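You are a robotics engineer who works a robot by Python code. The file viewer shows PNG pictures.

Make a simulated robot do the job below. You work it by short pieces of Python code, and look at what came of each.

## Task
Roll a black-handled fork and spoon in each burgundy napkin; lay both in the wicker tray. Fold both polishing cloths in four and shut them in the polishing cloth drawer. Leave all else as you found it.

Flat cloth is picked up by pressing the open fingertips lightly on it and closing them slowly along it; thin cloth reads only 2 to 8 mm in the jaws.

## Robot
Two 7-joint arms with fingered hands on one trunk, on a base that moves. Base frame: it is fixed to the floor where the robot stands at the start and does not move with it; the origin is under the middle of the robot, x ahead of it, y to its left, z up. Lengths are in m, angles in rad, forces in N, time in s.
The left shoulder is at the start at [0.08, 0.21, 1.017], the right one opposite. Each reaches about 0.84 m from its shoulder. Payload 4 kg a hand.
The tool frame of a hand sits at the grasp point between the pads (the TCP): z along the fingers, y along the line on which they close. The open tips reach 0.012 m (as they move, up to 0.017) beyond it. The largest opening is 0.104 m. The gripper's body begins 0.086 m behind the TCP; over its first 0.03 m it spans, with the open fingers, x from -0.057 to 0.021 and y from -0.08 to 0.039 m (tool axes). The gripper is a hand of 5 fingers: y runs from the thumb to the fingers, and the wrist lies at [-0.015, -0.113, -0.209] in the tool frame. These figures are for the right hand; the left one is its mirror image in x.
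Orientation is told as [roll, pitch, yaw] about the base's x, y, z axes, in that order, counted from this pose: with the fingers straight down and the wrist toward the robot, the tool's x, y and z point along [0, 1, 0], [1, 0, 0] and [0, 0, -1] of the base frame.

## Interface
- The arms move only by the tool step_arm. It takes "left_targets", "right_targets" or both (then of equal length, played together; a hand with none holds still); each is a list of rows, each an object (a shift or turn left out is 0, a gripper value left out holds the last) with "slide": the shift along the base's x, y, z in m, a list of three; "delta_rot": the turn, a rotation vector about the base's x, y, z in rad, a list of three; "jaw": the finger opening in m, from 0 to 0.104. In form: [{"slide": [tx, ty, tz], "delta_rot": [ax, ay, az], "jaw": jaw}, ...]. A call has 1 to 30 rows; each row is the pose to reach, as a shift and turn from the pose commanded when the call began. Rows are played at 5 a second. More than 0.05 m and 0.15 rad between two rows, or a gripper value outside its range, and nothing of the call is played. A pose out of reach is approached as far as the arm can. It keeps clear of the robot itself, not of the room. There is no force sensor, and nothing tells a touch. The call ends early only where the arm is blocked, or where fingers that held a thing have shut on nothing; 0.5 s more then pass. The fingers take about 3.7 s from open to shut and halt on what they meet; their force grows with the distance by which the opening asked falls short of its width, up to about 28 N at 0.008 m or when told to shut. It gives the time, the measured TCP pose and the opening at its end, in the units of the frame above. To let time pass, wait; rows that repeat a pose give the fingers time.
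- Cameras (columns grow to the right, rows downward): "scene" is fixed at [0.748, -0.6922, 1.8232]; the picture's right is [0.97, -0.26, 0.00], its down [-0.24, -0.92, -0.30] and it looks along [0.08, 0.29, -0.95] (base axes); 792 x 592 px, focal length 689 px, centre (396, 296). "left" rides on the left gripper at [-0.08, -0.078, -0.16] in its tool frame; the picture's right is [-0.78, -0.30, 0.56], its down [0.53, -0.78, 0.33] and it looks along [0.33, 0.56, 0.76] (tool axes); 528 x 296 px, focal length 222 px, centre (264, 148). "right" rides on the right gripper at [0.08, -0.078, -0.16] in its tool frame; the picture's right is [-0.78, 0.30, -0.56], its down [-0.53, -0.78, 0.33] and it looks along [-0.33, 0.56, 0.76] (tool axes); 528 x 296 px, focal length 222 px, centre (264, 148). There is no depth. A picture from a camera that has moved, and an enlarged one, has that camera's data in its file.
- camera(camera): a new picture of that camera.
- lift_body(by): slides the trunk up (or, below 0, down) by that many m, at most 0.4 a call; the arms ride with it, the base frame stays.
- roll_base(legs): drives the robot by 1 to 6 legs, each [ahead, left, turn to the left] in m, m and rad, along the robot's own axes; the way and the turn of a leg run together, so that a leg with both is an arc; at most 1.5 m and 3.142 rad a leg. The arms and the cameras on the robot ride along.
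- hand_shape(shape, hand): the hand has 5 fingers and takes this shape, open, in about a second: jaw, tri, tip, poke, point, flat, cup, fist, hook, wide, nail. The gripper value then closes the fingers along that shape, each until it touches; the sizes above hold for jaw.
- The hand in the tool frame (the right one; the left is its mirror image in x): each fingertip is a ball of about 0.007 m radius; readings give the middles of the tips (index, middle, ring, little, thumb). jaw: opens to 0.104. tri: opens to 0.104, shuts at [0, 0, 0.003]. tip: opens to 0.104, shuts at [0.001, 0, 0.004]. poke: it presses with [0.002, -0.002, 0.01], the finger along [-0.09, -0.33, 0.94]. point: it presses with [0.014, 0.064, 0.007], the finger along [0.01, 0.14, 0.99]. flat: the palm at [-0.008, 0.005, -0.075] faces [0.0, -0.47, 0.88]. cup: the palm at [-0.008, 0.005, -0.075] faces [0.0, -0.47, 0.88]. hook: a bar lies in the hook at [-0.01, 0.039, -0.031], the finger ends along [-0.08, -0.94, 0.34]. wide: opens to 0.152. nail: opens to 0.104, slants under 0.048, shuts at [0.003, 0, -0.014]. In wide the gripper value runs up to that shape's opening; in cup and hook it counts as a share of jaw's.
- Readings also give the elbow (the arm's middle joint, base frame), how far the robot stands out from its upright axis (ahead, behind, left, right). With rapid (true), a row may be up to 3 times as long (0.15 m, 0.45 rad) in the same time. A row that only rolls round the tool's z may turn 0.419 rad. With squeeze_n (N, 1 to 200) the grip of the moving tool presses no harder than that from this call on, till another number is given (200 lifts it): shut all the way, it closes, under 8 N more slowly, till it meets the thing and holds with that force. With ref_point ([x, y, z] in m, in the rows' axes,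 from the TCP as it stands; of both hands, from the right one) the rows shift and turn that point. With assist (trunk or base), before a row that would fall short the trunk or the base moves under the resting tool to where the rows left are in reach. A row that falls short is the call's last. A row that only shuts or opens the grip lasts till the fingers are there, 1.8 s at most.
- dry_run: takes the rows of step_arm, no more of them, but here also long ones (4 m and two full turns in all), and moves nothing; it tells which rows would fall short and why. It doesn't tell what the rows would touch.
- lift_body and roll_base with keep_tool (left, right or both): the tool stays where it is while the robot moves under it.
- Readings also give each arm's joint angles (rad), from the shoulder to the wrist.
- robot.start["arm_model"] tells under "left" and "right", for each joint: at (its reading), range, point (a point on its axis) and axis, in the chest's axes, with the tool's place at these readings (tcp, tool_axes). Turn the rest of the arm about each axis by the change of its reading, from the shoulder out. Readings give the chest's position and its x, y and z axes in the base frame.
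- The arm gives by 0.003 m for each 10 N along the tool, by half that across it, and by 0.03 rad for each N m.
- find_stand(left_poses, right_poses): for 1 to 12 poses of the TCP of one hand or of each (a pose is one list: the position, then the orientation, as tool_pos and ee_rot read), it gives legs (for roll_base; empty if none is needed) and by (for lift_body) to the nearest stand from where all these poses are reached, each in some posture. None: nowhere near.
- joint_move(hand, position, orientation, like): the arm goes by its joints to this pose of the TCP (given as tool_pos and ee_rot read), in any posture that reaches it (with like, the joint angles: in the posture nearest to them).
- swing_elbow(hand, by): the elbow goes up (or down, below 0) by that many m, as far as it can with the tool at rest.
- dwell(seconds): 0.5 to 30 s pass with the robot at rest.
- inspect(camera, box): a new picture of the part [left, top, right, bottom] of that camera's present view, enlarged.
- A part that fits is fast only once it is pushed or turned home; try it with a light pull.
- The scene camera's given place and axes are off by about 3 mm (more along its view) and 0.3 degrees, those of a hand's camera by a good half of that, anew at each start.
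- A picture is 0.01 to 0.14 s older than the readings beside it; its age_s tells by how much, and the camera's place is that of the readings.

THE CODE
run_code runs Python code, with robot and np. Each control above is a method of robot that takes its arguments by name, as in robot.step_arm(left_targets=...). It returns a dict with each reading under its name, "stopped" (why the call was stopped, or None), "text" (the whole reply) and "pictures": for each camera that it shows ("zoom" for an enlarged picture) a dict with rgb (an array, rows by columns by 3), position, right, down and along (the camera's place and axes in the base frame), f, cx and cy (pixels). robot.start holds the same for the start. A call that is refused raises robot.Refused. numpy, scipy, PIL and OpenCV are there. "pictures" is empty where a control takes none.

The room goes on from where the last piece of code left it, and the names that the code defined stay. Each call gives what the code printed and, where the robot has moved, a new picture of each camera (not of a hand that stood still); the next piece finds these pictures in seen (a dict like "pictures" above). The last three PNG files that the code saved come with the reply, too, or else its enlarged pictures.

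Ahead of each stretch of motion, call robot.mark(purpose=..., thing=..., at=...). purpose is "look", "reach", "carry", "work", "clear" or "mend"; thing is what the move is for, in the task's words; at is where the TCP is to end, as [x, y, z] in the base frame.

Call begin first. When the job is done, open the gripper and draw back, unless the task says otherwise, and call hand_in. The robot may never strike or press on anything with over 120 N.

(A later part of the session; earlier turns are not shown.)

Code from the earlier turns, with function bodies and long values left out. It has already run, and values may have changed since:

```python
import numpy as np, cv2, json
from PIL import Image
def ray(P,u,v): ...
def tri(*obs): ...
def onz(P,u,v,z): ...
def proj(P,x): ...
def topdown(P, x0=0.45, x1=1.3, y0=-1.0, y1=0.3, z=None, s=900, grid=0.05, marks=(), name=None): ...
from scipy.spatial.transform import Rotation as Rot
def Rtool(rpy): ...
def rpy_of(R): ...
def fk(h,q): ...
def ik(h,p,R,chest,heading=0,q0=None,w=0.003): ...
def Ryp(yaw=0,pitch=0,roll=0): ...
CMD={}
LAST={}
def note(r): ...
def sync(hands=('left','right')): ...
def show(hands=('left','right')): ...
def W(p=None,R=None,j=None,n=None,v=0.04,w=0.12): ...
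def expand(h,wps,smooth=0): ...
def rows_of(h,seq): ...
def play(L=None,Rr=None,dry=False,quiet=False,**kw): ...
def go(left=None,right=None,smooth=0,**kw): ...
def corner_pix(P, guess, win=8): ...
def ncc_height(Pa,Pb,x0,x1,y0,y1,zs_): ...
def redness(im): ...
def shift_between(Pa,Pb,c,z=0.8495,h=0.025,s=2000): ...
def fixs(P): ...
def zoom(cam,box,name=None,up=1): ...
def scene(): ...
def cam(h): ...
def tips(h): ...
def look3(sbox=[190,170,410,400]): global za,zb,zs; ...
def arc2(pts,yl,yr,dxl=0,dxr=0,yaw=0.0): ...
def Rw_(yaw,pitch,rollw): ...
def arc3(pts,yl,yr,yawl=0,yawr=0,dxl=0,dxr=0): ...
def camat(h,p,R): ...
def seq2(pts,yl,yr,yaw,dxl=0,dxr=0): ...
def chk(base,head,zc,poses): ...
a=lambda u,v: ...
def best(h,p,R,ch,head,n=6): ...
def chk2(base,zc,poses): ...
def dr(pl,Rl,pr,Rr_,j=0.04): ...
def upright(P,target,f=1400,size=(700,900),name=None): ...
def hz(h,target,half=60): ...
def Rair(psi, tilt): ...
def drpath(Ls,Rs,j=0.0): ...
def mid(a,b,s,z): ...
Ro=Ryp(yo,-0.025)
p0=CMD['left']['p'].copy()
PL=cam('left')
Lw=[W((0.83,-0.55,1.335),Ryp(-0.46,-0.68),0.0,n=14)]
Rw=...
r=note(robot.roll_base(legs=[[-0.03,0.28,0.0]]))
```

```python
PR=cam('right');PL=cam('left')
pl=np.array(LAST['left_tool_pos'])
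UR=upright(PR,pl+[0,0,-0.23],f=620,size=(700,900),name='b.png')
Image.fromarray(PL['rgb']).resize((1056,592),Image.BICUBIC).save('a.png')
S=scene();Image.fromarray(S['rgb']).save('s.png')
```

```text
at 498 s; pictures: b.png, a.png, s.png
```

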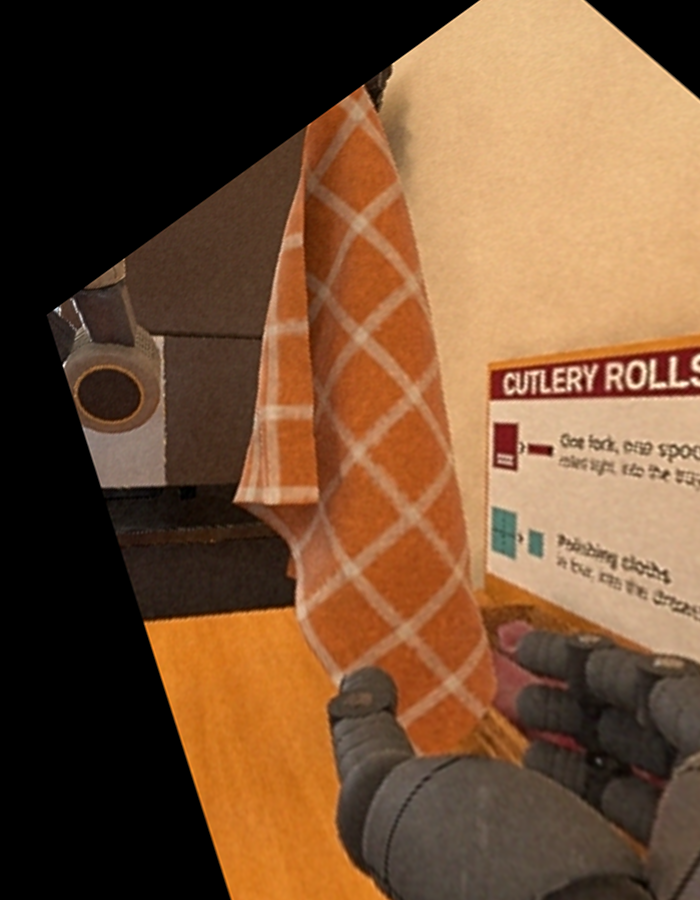

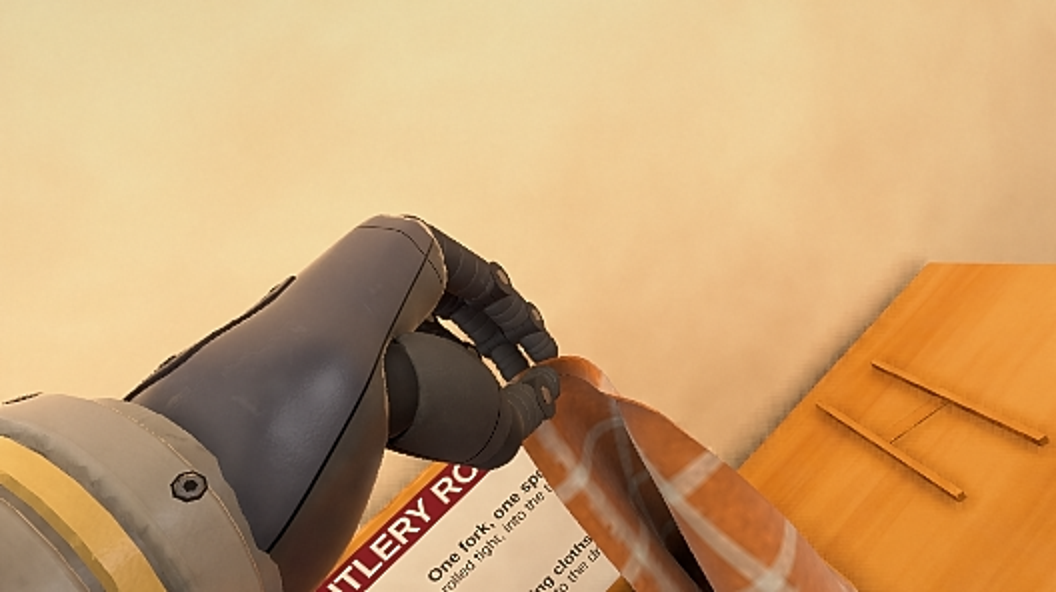

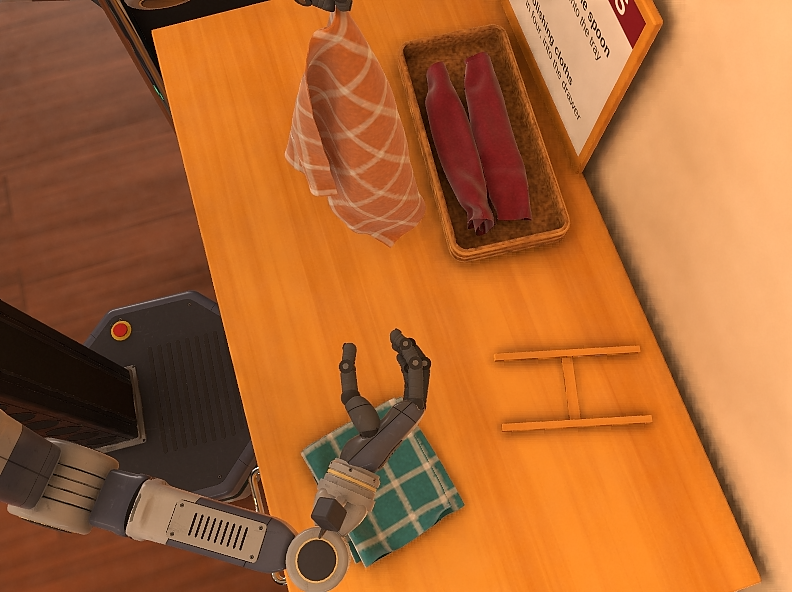

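```python
PR=cam('right');zs=zoom('scene',[250,90,430,250],'c.png')
zr=zoom('right',[80,130,240,270])
UR=upright(zr,pl+[-0.03,-0.03,-0.27],f=1700,size=(800,800),name='b.png')
print(PR.get('age_s'))
```

```text
0.101
at 499 s; pictures: c.png, b.png
```

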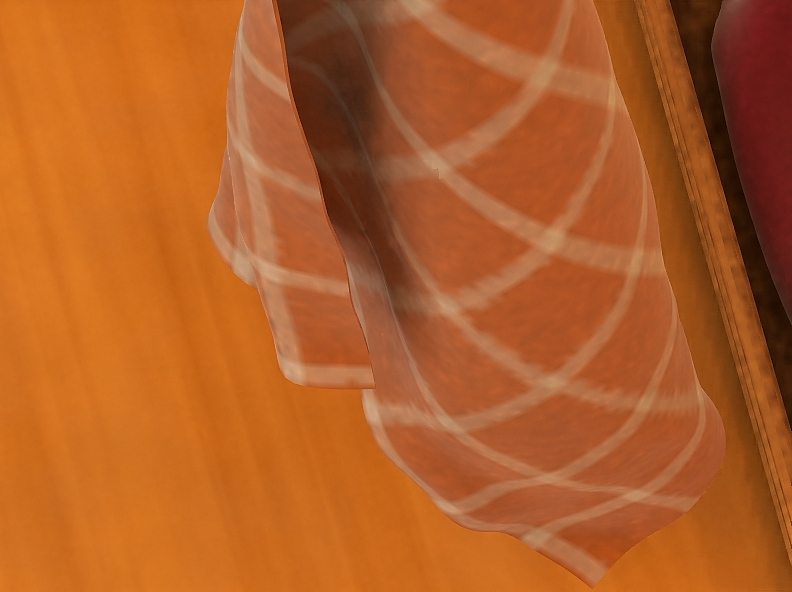

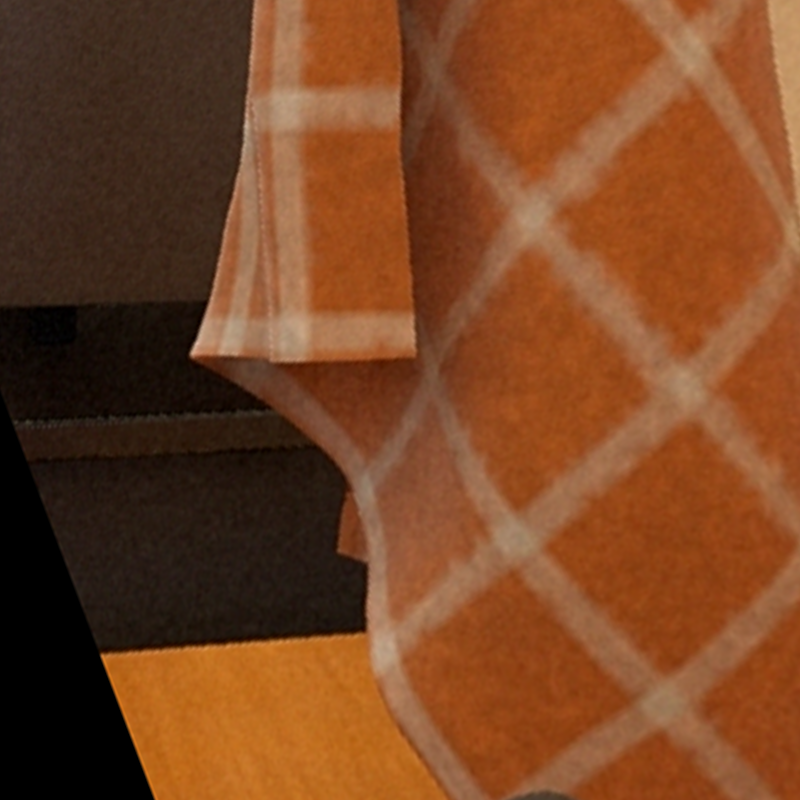

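```python
print('corner',tri((zs,374,387),(UR,415,357)))
print('stripe1 bottom',tri((zs,292,380),(UR,288,360)))
print('ridge',tri((zs,209,222),(UR,192,354)))
print('edge at 2nd cross stripe',tri((zs,350,287),(UR,400,108)))
print('s1 x 2nd',tri((zs,268,268),(UR,285,112)))
print('body crossing A',tri((zs,445,305),(UR,533,213)),'B',tri((zs,553,382),(UR,685,392)),'C',tri((zs,450,425),(UR,515,538)))
print('bottom tip',onz(zs,592,586,0.90), LAST['left_tool_pos'])
```

```text
corner (array([ 0.7696, -0.3216,  1.079 ]), [0.0006, 0.0006])
stripe1 bottom (array([ 0.7443, -0.3118,  1.0777]), [0.0009, 0.0009])
ridge (array([ 0.7301, -0.2444,  1.0696]), [0.0012, 0.0012])
edge at 2nd cross stripe (array([ 0.7685, -0.3128,  1.1306]), [0.0009, 0.0009])
s1 x 2nd (array([ 0.7459, -0.2998,  1.1297]), [0.0008, 0.0008])
body crossing A (array([ 0.7968, -0.3144,  1.1084]), [0.0004, 0.0004]) B (array([ 0.8264, -0.3306,  1.071 ]), [0.0006, 0.0006]) C (array([ 0.792 , -0.3217,  1.0385]), [0.0008, 0.0008])
bottom tip [ 0.83751057 -0.33765336  0.9       ] [0.801, -0.2667, 1.3355]
at 499 s; pictures: none, as the robot has not moved
```

```python
Rg=Rair(0.35,0)
tg=np.array([0.746,-0.309,1.103])
robot.mark(purpose='reach',thing='orange polishing cloth: second corner',at=list(map(float,tg)))
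Rw=[W((0.772,-0.39,1.10),Rg,0.03,n=5),W((0.768,-0.355,1.103),Rg,0.03,n=2),W((0.761,-0.331,1.103),Rg,0.03,n=2),W(tg,Rg,0.03,n=3)]
go(None,Rw,dry=True)
r=go(None,Rw)
zb=zoom('right',[100,60,360,290],'b.png',2);zs=zoom('scene',[250,90,430,250],'c.png')
```

```text
every row is in reach
right fingertips at the last pose, as now bent (base frame): [[0.77, -0.296, 1.109], [0.77, -0.296, 1.092], [0.772, -0.3, 1.075], [0.778, -0.31, 1.06], [0.719, -0.316, 1.102]]
t 501.7 stopped None
right [ 0.7459 -0.3088  1.1032] [1.571 0.    0.347] gap 0.0304 err mm [-0.1  0.2  0.2] elbow [0.416, -0.57, 1.024]
at 503 s; pictures: scene, right, b.png, c.png
```

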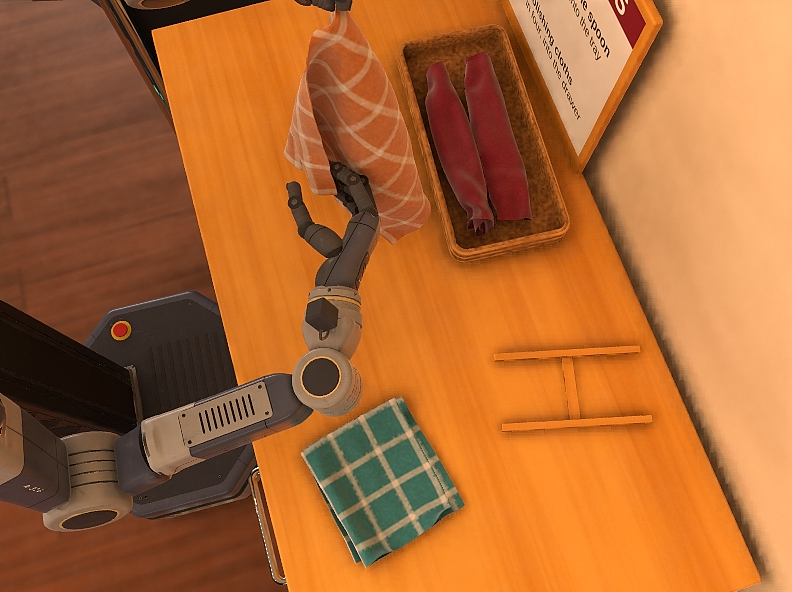

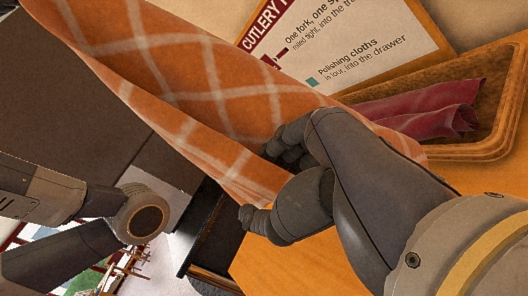

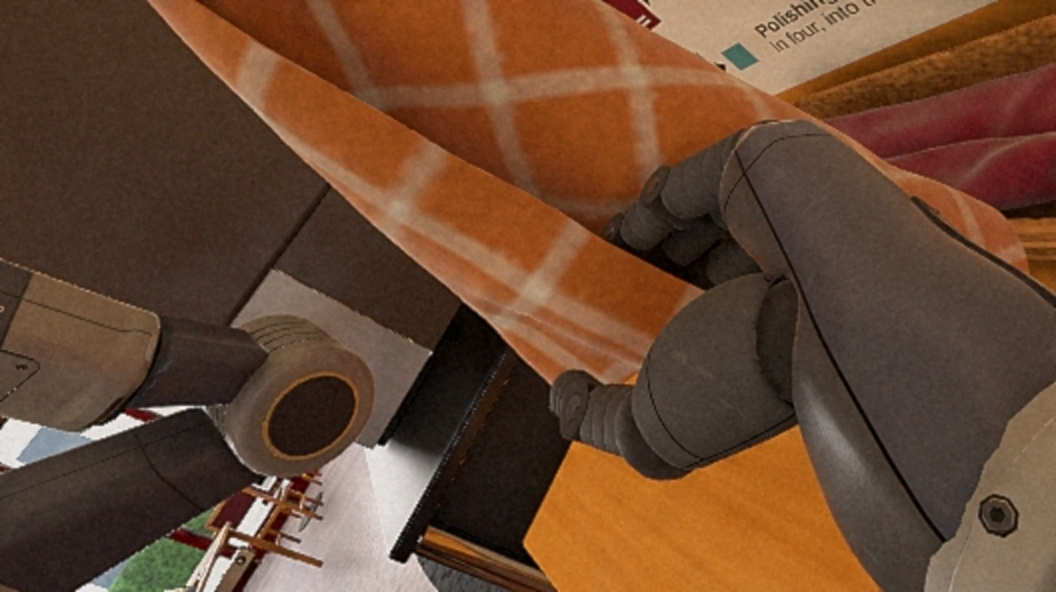

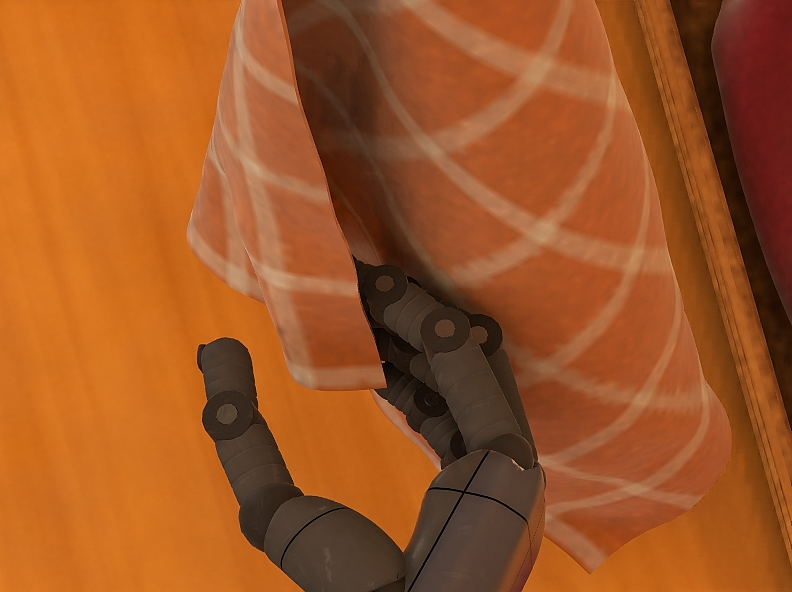

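```python
r=go(None,[W(tg+[0.001,-0.004,0],Rg,0.0,n=8),W(None,None,0.0,n=2)],squeeze_n=12)
zb=zoom('right',[100,60,360,290],'b.png',2);zs=zoom('scene',[250,90,430,250],'c.png')
```

```text
t 506.6 stopped None
right [ 0.7472 -0.3133  1.1032] [1.571 0.    0.347] gap 0.0054 err mm [ 0.2 -0.3  0.2] elbow [0.416, -0.572, 1.025]
at 508 s; pictures: scene, right, b.png, c.png
```

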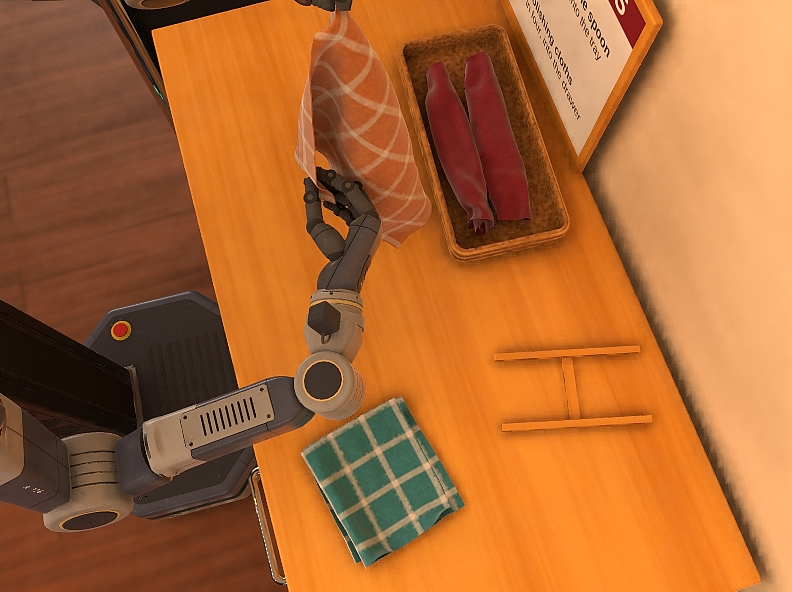

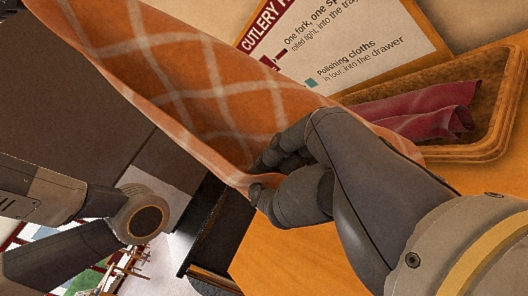

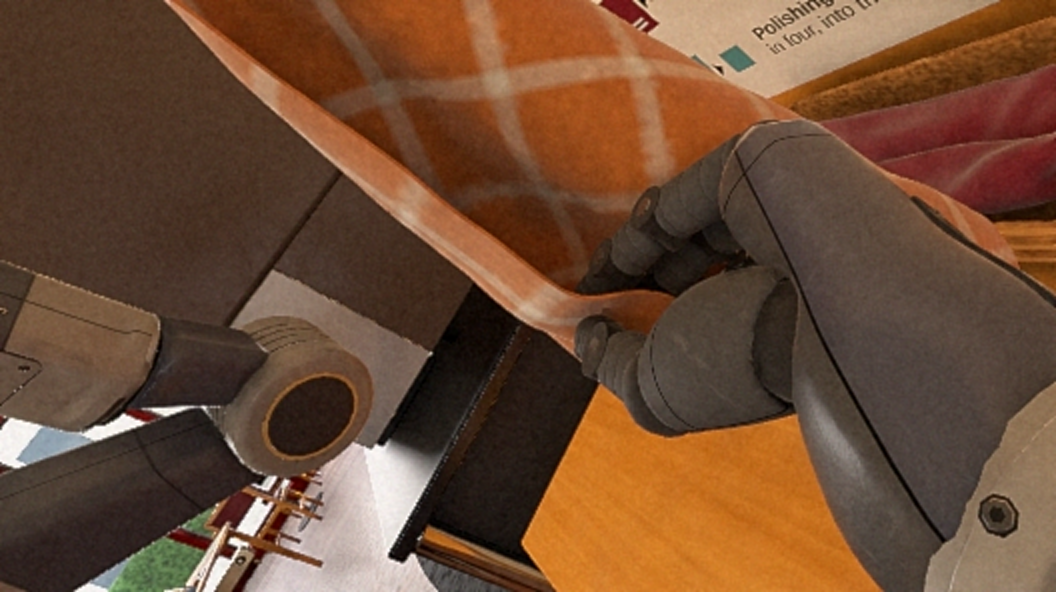

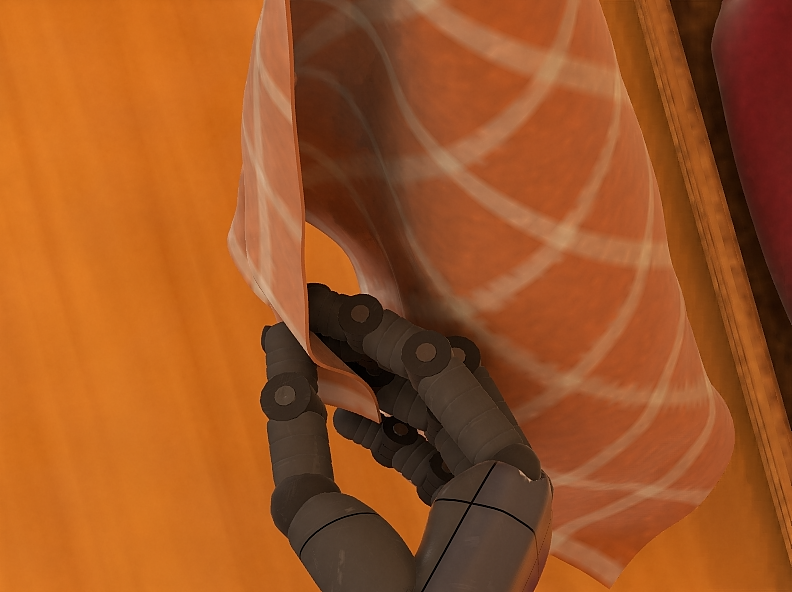

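```python
from scipy.spatial.transform import Slerp
def slerp(Ra,Rb,s): return Rot.from_rotvec(s*Rot.from_matrix(Rb@Ra.T).as_rotvec()).as_matrix()@Ra
pL0=CMD['left']['p'].copy();pR0=CMD['right']['p'].copy();RL0=CMD['left']['R'].copy();RR0=CMD['right']['R'].copy()
m0=(pL0+pR0)/2;v0=pL0-pR0;m1=np.array([0.84,-0.29,1.215]);v1=np.array([0,0.238,0])
ax=np.cross(v0,v1);ang=np.arccos(v0@v1/np.linalg.norm(v0)/np.linalg.norm(v1));ax/=np.linalg.norm(ax)
Lw=[];Rw=[];N=18
for k in range(1,N+1):
    s=k/N;s=0.5*s+0.5*(3*s*s-2*s**3)
    v=Rot.from_rotvec(ax*ang*s).apply(v0);v*=((1-s)*np.linalg.norm(v0)+s*0.238-0.012*np.sin(np.pi*s))/np.linalg.norm(v0)
    m=m0+(m1-m0)*s+[0,0,0.025*np.sin(np.pi*s)]
    Lw.append(W(m+v/2,slerp(RL0,Ryp(0,-0.35),s),0.0,n=1));Rw.append(W(m-v/2,slerp(RR0,Ryp(0,-0.35),s),0.0,n=1))
go(Lw,Rw,dry=True)
```

```text
every row is in reach
left fingertips at the last pose, as now bent (base frame): [[0.852, -0.178, 1.216], [0.851, -0.161, 1.216], [0.849, -0.145, 1.218], [0.846, -0.129, 1.23], [0.837, -0.173, 1.214]]
right fingertips at the last pose, as now bent (base frame): [[0.85, -0.403, 1.215], [0.848, -0.42, 1.216], [0.845, -0.437, 1.217], [0.843, -0.452, 1.229], [0.838, -0.409, 1.213]]
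at 508 s; pictures: scene
```

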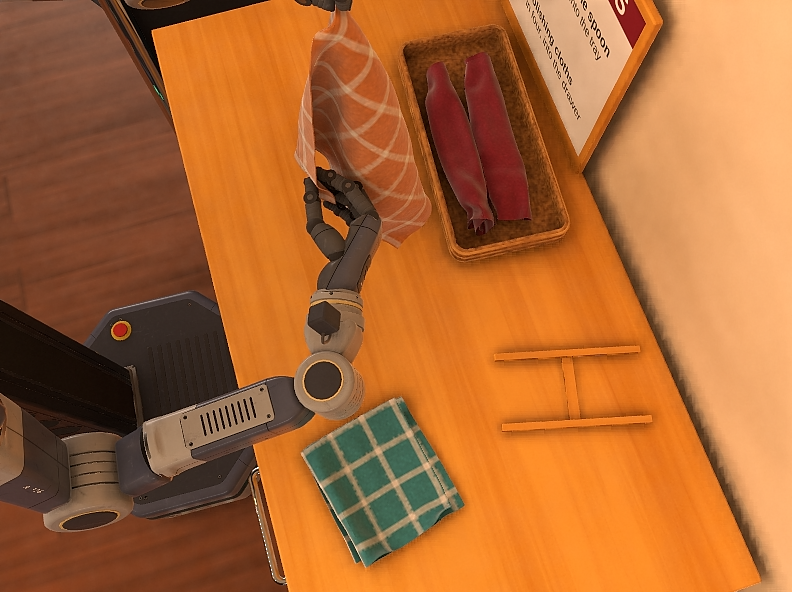

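```python
robot.mark(purpose='work',thing='orange polishing cloth: spread it between both hands',at=[0.84,-0.41,1.215])
r=go(Lw,Rw,squeeze_n=12)
```

```text
t 511.7 stopped None
left [ 0.8397 -0.171   1.2147] [ 0.002 -0.353  0.002] gap 0.0119 err mm [-0.3 -0.  -0.3] elbow [0.589, 0.007, 1.13]
right [ 0.8397 -0.409   1.2149] [ 0.002 -0.347 -0.003] gap 0.0054 err mm [-0.3  0.  -0.1] elbow [0.614, -0.666, 1.201]
at 512 s; pictures: scene, right, left
```

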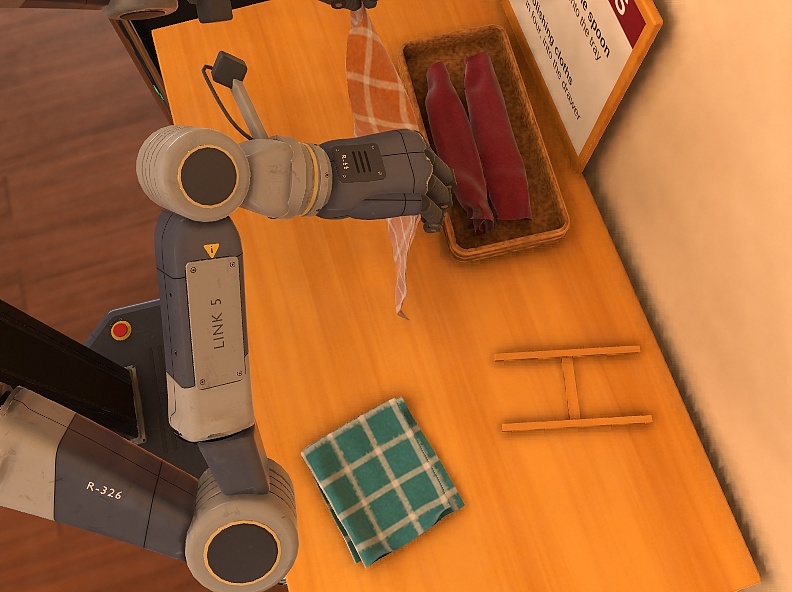

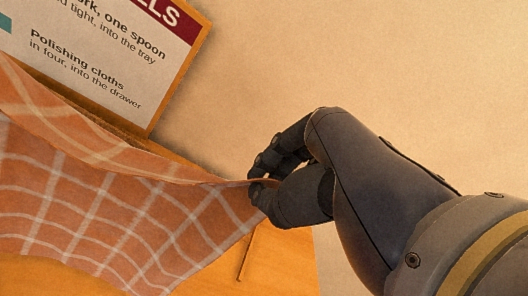

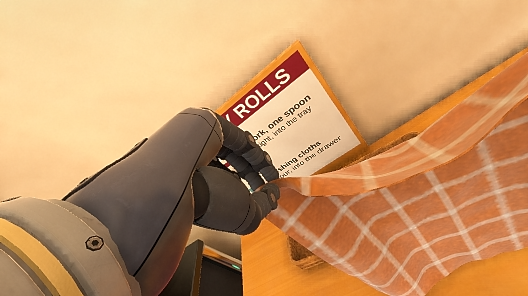

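```python
PL=cam('left');PR=cam('right')
Image.fromarray(PL['rgb']).resize((1056,592),Image.BICUBIC).save('a.png');Image.fromarray(PR['rgb']).resize((1056,592),Image.BICUBIC).save('b.png')
zs=zoom('scene',[250,0,560,310],'c.png')
```

```text
at 513 s; pictures: a.png, b.png, c.png
```

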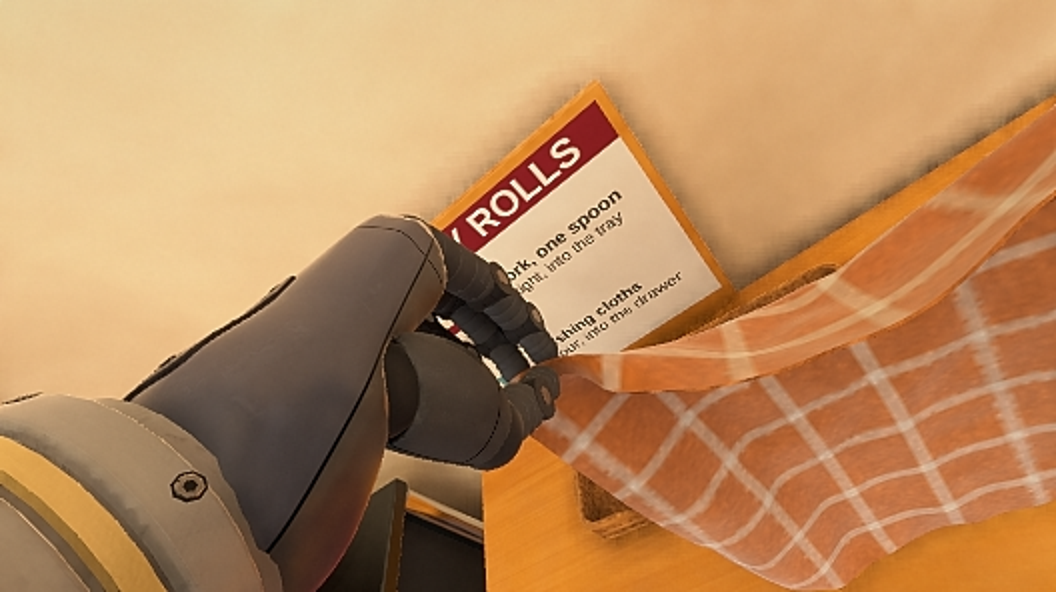

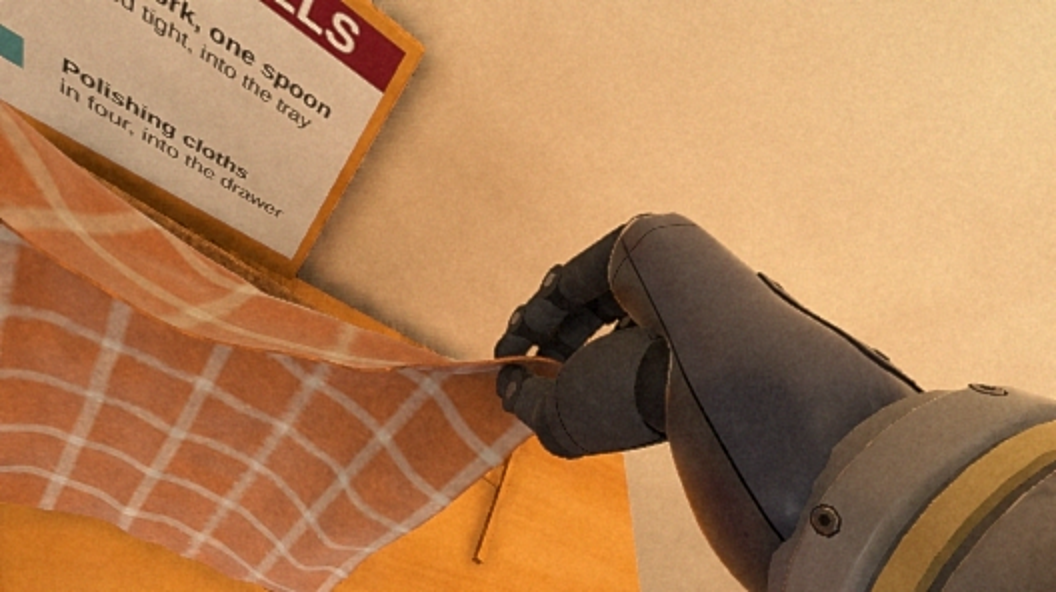

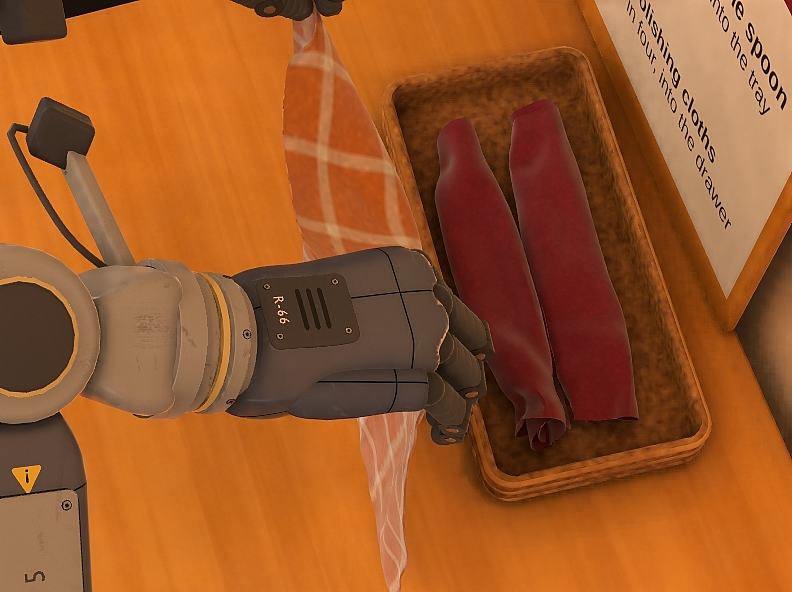

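```python
def t2(a,b): return tri((PL,a[0]/2,a[1]/2),(PR,b[0]/2,b[1]/2))
print('hem S4',t2((880,325),(180,325)),' S3',t2((742,380),(8,225)),' S5',t2((1010,235),(312,378)))
print('bottom S4',t2((957,523),(125,525)),'S3',t2((890,550),(45,508)),'S5',t2((1043,503),(190,557)))
S=scene()
print('hem S2',tri((PL,612/2,390/2),(zs,291,62)),'S3',tri((PL,742/2,380/2),(zs,284,143)),'S4',tri((PL,880/2,325/2),(zs,297,222)))
print('right bottom corner',[onz(S,409,319,z) for z in (0.89,0.9,0.91)], proj(PR,onz(S,409,319,0.905))*2)
za=zoom('left',[230,140,370,240],'a.png');zb=zoom('right',[160,140,300,240],'b.png')
```

```text
hem S4 (array([ 0.821 , -0.29  ,  1.1695]), [0.0013, 0.0013])  S3 (array([ 0.816 , -0.2406,  1.1846]), [0.0013, 0.0013])  S5 (array([ 0.8293, -0.339 ,  1.167 ]), [0.0003, 0.0003])
bottom S4 (array([ 0.8402, -0.2963,  0.8739]), [0.0018, 0.0018]) S3 (array([ 0.8367, -0.2474,  0.8719]), [0.0006, 0.0006]) S5 (array([ 0.8371, -0.3484,  0.8652]), [0.0009, 0.0009])
hem S2 (array([ 0.828 , -0.1963,  1.1977]), [0.0007, 0.0007]) S3 (array([ 0.8123, -0.2409,  1.1876]), [0.0001, 0.0001]) S4 (array([ 0.8093, -0.2876,  1.1824]), [0.0018, 0.0018])
right bottom corner [array([ 0.83325383, -0.44239755,  0.89      ]), array([ 0.8323542 , -0.44503903,  0.9       ]), array([ 0.83145456, -0.4476805 ,  0.91      ])] [319.9154346  592.21128168]
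at 513 s; pictures: a.png, b.png
```

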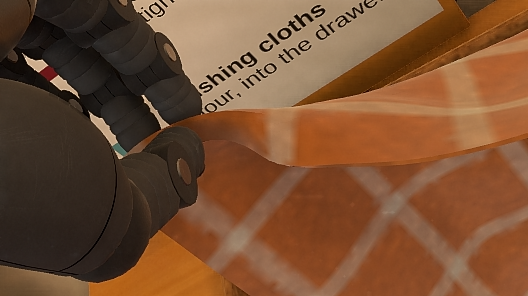

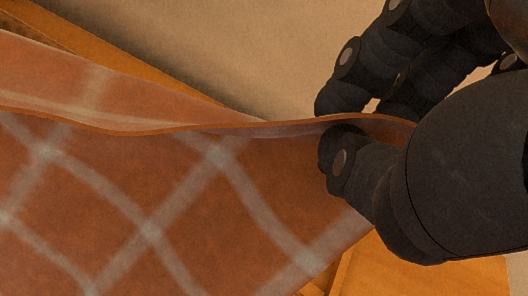

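```python
robot.mark(purpose='work',thing='orange polishing cloth: lay it out flat',at=[0.675,-0.418,1.005])
yl,yr=-0.162,-0.418
pts=[(0.862,1.212,-0.35,4),(0.86,1.198,-0.35,2),(0.845,1.178,-0.33,2),(0.80,1.13,-0.3,3),(0.74,1.07,-0.25,4),(0.675,1.005,-0.15,5)]
Lw,Rw=arc3(pts,yl,yr)
for w in Lw+Rw: w['j']=0.0
go(Lw,Rw,dry=True)
r=go(Lw,Rw,squeeze_n=12)
S=scene();topdown(S,0.55,1.0,-0.6,0.0,0.852,1600,name='td.png')
PL=cam('left');PR=cam('right')
Image.fromarray(PL['rgb']).resize((1056,592),Image.BICUBIC).save('a.png');Image.fromarray(PR['rgb']).resize((1056,592),Image.BICUBIC).save('b.png')
```

```text
every row is in reach
left fingertips at the last pose, as now bent (base frame): [[0.687, -0.169, 1.004], [0.686, -0.152, 1.004], [0.684, -0.136, 1.006], [0.684, -0.12, 1.018], [0.672, -0.164, 1.004]]
right fingertips at the last pose, as now bent (base frame): [[0.686, -0.412, 1.003], [0.683, -0.429, 1.004], [0.68, -0.446, 1.006], [0.68, -0.461, 1.018], [0.673, -0.418, 1.004]]
t 518.2 stopped None
left [ 0.6741 -0.1626  1.0052] [ 0.002 -0.15  -0.002] gap 0.0119 err mm [-0.9 -0.6  0.2] elbow [0.269, -0.16, 1.046]
right [ 0.6748 -0.4184  1.0048] [ 0.003 -0.15  -0.003] gap 0.0056 err mm [-0.2 -0.4 -0.2] elbow [0.458, -0.708, 1.099]
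at 519 s; pictures: scene, right, left, td.png, a.png, b.png
```

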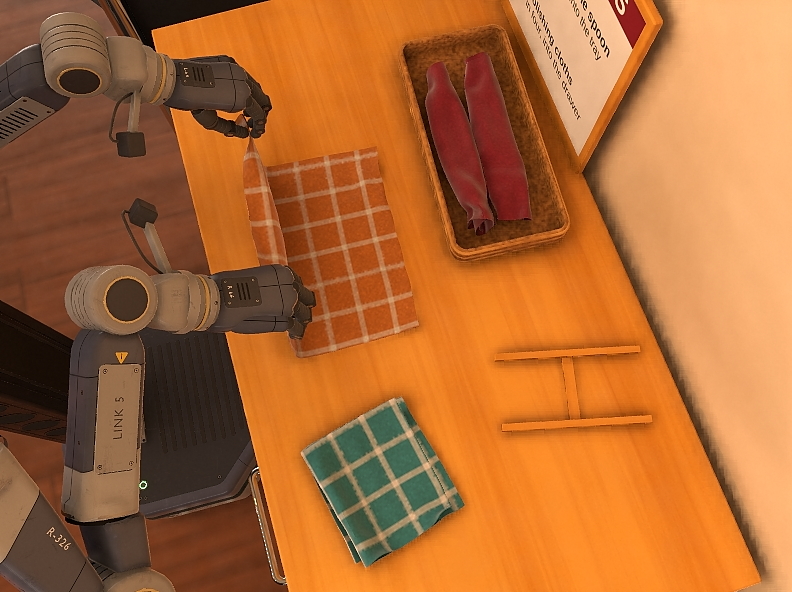

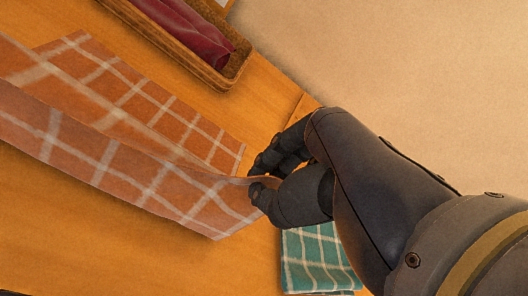

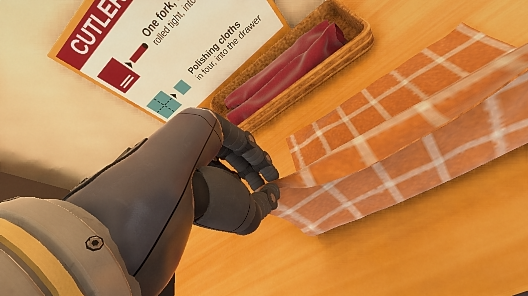

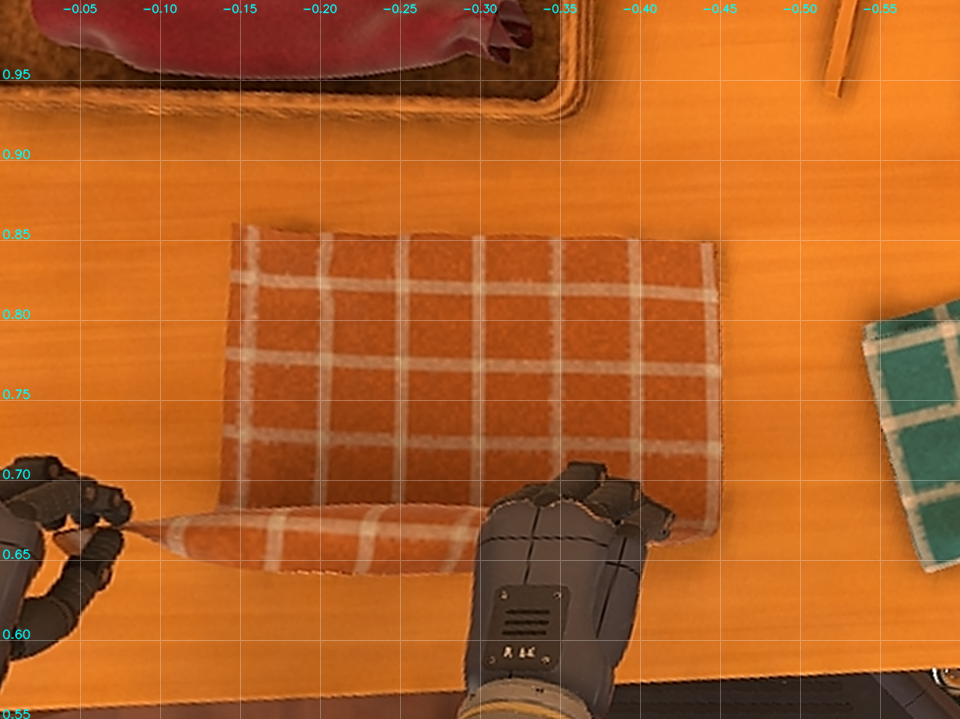

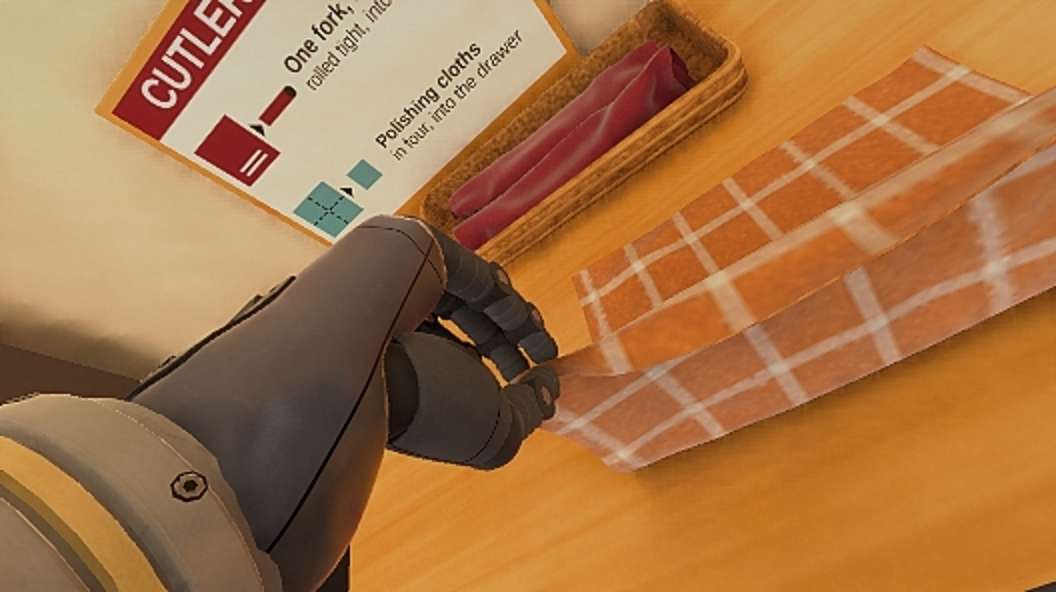

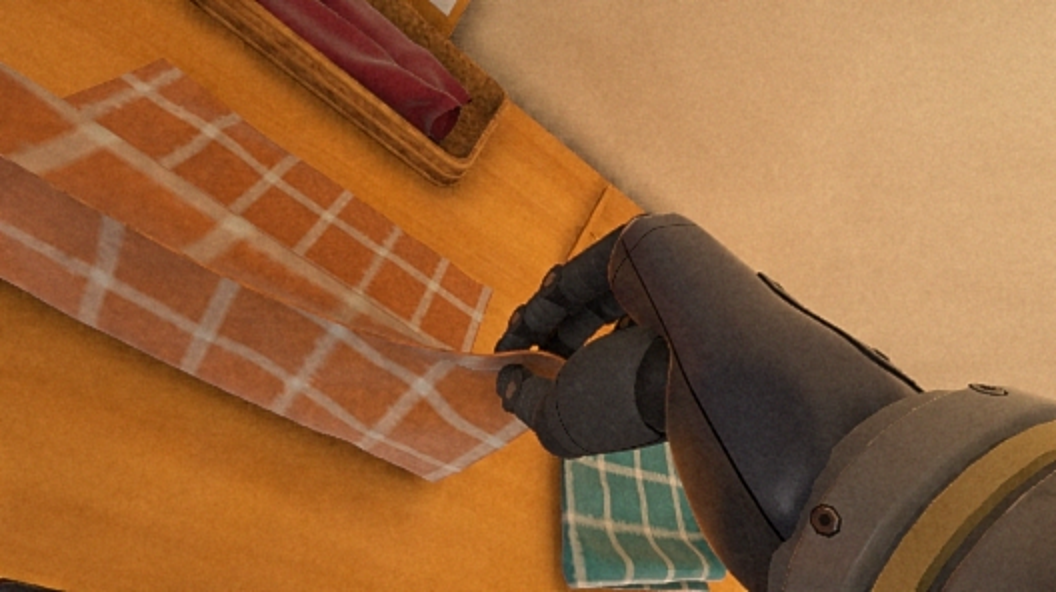

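```python
show()
robot.mark(purpose='work',thing='orange polishing cloth: first fold',at=[0.817,-0.426,0.874])
pL0=CMD['left']['p'].copy();pR0=CMD['right']['p'].copy()
el=np.array([0.826,-0.171,0.874]);er=np.array([0.817,-0.426,0.874])
path=[(0.12,0.997,-0.1,2),(0.4,0.967,-0.02,2),(0.68,0.928,0.06,3),(0.88,0.897,0.1,2),(1.0,0.875,0.1,3)]
Lw=[W(mid(pL0,el,s,z),Ryp(-0.03*s,p),0.0,n=n) for s,z,p,n in path];Rw=[W(mid(pR0,er,s,z),Ryp(-0.03*s,p),0.0,n=n) for s,z,p,n in path]
go(Lw,Rw,dry=True)
r=go(Lw,Rw,squeeze_n=12)
S=scene();topdown(S,0.55,1.0,-0.6,0.0,0.854,1600,name='td.png')
PL=cam('left');PR=cam('right')
Image.fromarray(PL['rgb']).resize((1056,592),Image.BICUBIC).save('a.png');Image.fromarray(PR['rgb']).resize((1056,592),Image.BICUBIC).save('b.png')
```

```text
t 518.2 stopped None
left [ 0.6741 -0.1626  1.0052] [ 0.002 -0.15  -0.002] gap 0.0119 err mm [-0.9 -0.6  0.2] elbow [0.269, -0.16, 1.046]
right [ 0.6748 -0.4184  1.0048] [ 0.003 -0.15  -0.003] gap 0.0056 err mm [-0.2 -0.4 -0.2] elbow [0.458, -0.708, 1.099]
every row is in reach
left fingertips at the last pose, as now bent (base frame): [[0.837, -0.178, 0.871], [0.837, -0.161, 0.871], [0.836, -0.145, 0.874], [0.839, -0.129, 0.886], [0.823, -0.173, 0.875]]
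right fingertips at the last pose, as now bent (base frame): [[0.827, -0.421, 0.87], [0.824, -0.438, 0.871], [0.821, -0.455, 0.875], [0.824, -0.47, 0.886], [0.815, -0.426, 0.875]]
t 522.0 stopped None
left [ 0.8256 -0.1715  0.875 ] [ 0.003  0.101 -0.024] gap 0.0117 err mm [-0.4 -0.5  0. ] elbow [0.461, -0.037, 1.035]
right [ 0.8175 -0.4264  0.8747] [ 0.004  0.099 -0.024] gap 0.0056 err mm [ 0.5 -0.4 -0.3] elbow [0.52, -0.663, 1.095]
at 522 s; pictures: scene, right, left, td.png, a.png, b.png
```

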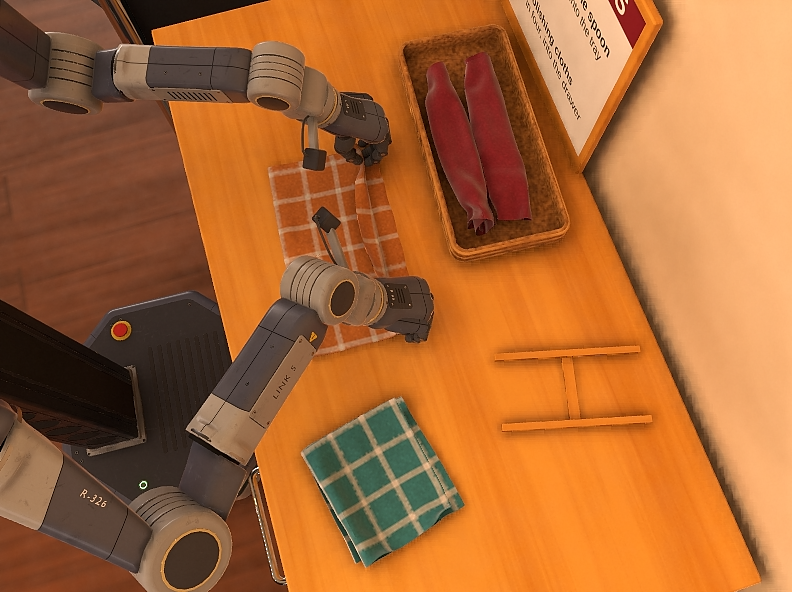

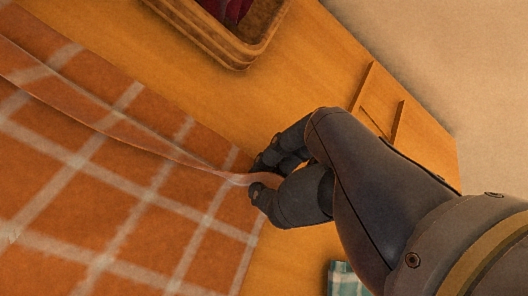

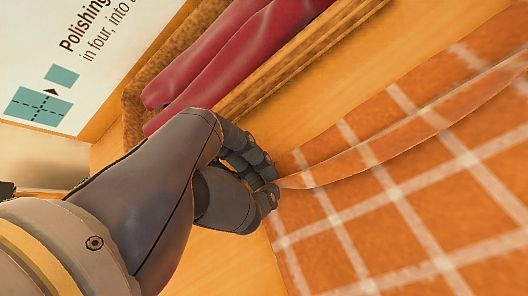

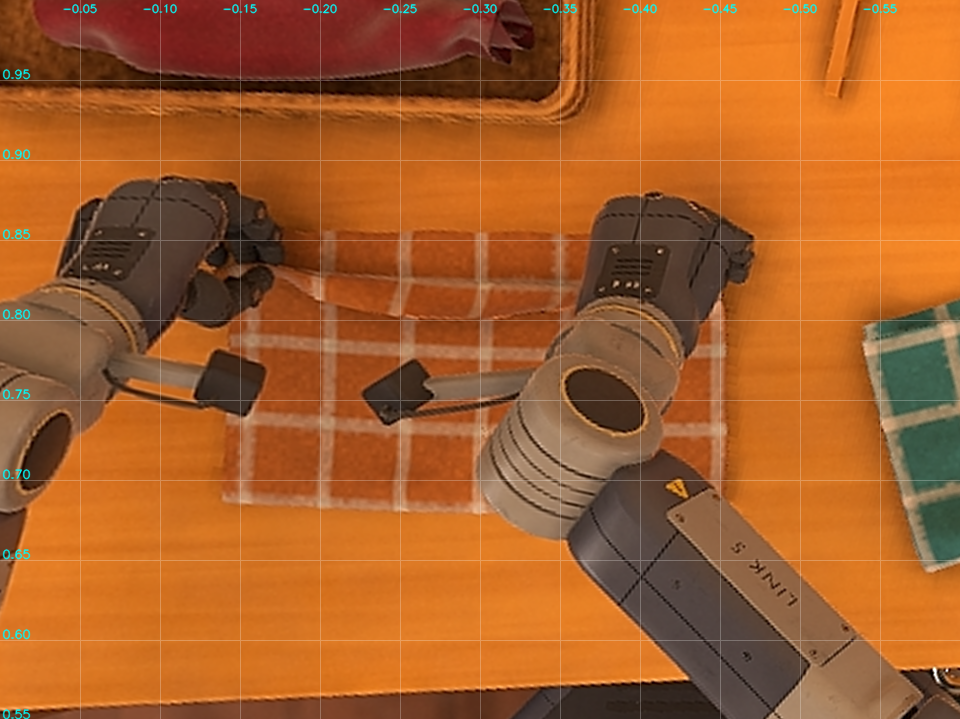

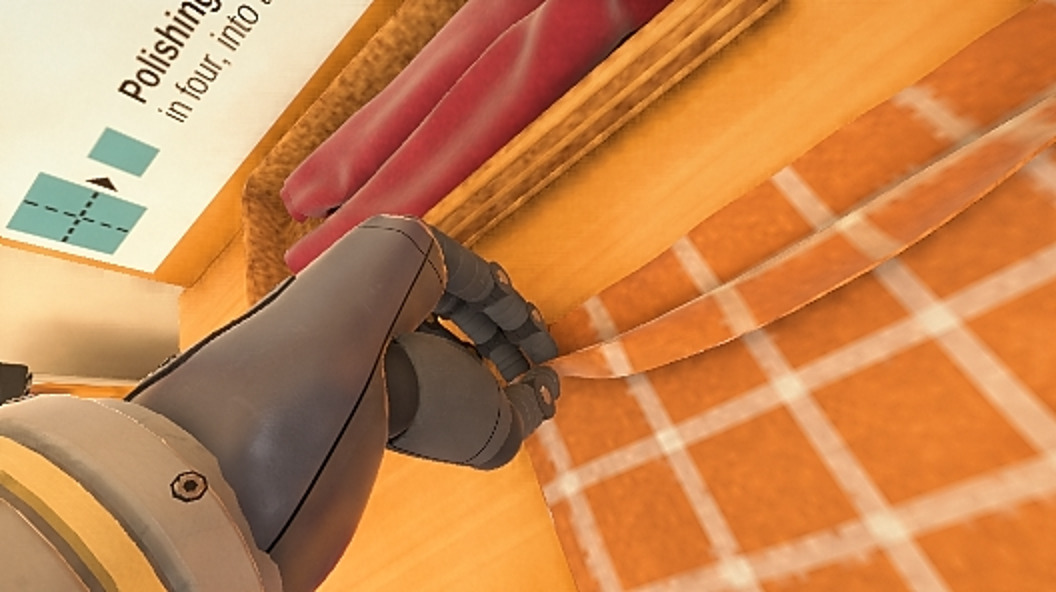

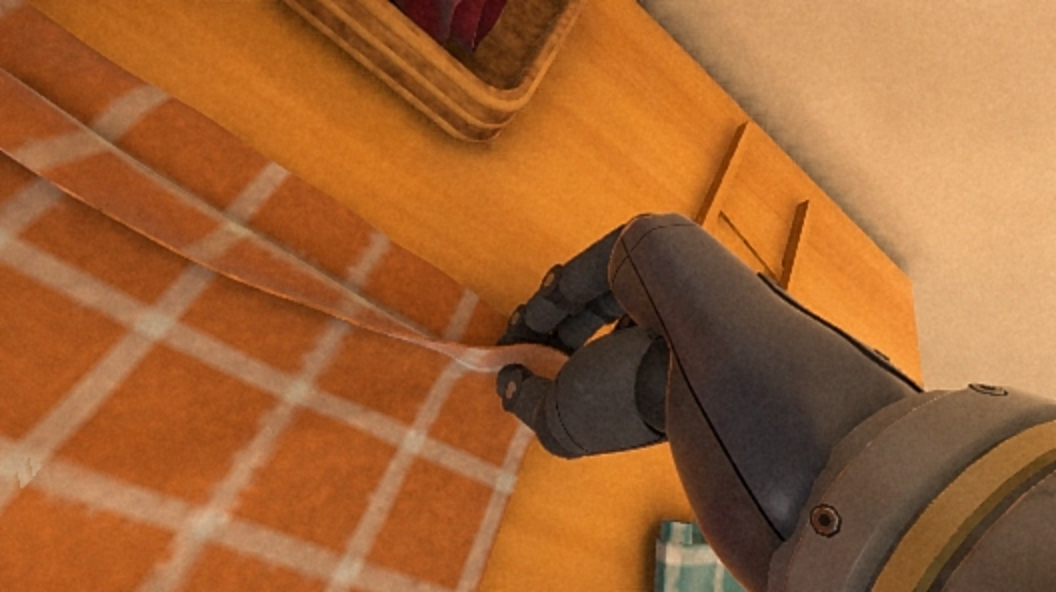

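```python
robot.mark(purpose='clear',thing='orange polishing cloth',at=[0.84,-0.44,0.95])
Rq=Ryp(-0.03,0.0)
Lw=[W((0.826,-0.171,0.872),Rq,0.02,n=4),W((0.864,-0.178,0.8705),Rq,0.02,n=4),W((0.868,-0.178,0.885),Rq,0.02,n=1),W((0.862,-0.165,0.93),Ryp(-0.15,0),0.03,n=2),W((0.85,-0.13,0.96),Ryp(-0.5,0),0.04,n=3)]
Rw=[W((0.818,-0.426,0.872),Rq,0.02,n=4),W((0.856,-0.419,0.8705),Rq,0.02,n=4),W((0.861,-0.419,0.885),Rq,0.02,n=1),W((0.855,-0.425,0.93),Ryp(0.1,0),0.03,n=2),W((0.84,-0.45,0.96),Ryp(0.45,0),0.04,n=3)]
go(Lw,Rw,dry=True)
r=go(Lw,Rw,squeeze_n=12)
S=scene();topdown(S,0.55,1.0,-0.6,0.0,0.854,1600,name='td.png')
PL=cam('left');PR=cam('right')
Image.fromarray(PL['rgb']).resize((1056,592),Image.BICUBIC).save('a.png');Image.fromarray(PR['rgb']).resize((1056,592),Image.BICUBIC).save('b.png')
```

```text
every row is in reach
left fingertips at the last pose, as now bent (base frame): [[0.857, -0.142, 0.957], [0.864, -0.126, 0.957], [0.871, -0.112, 0.96], [0.88, -0.098, 0.972], [0.846, -0.13, 0.96]]
right fingertips at the last pose, as now bent (base frame): [[0.846, -0.441, 0.956], [0.852, -0.457, 0.957], [0.857, -0.473, 0.96], [0.865, -0.486, 0.972], [0.838, -0.451, 0.96]]
t 525.4 stopped None
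left [ 0.85   -0.1301  0.9605] [ 0.003 -0.005 -0.499] gap 0.0387 err mm [ 0.  -0.1  0.5] elbow [0.484, 0.01, 1.059]
right [ 0.8399 -0.4503  0.9598] [ 0.002 -0.005  0.449] gap 0.0396 err mm [-0.1 -0.3 -0.2] elbow [0.524, -0.722, 1.15]
at 525 s; pictures: scene, right, left, td.png, a.png, b.png
```

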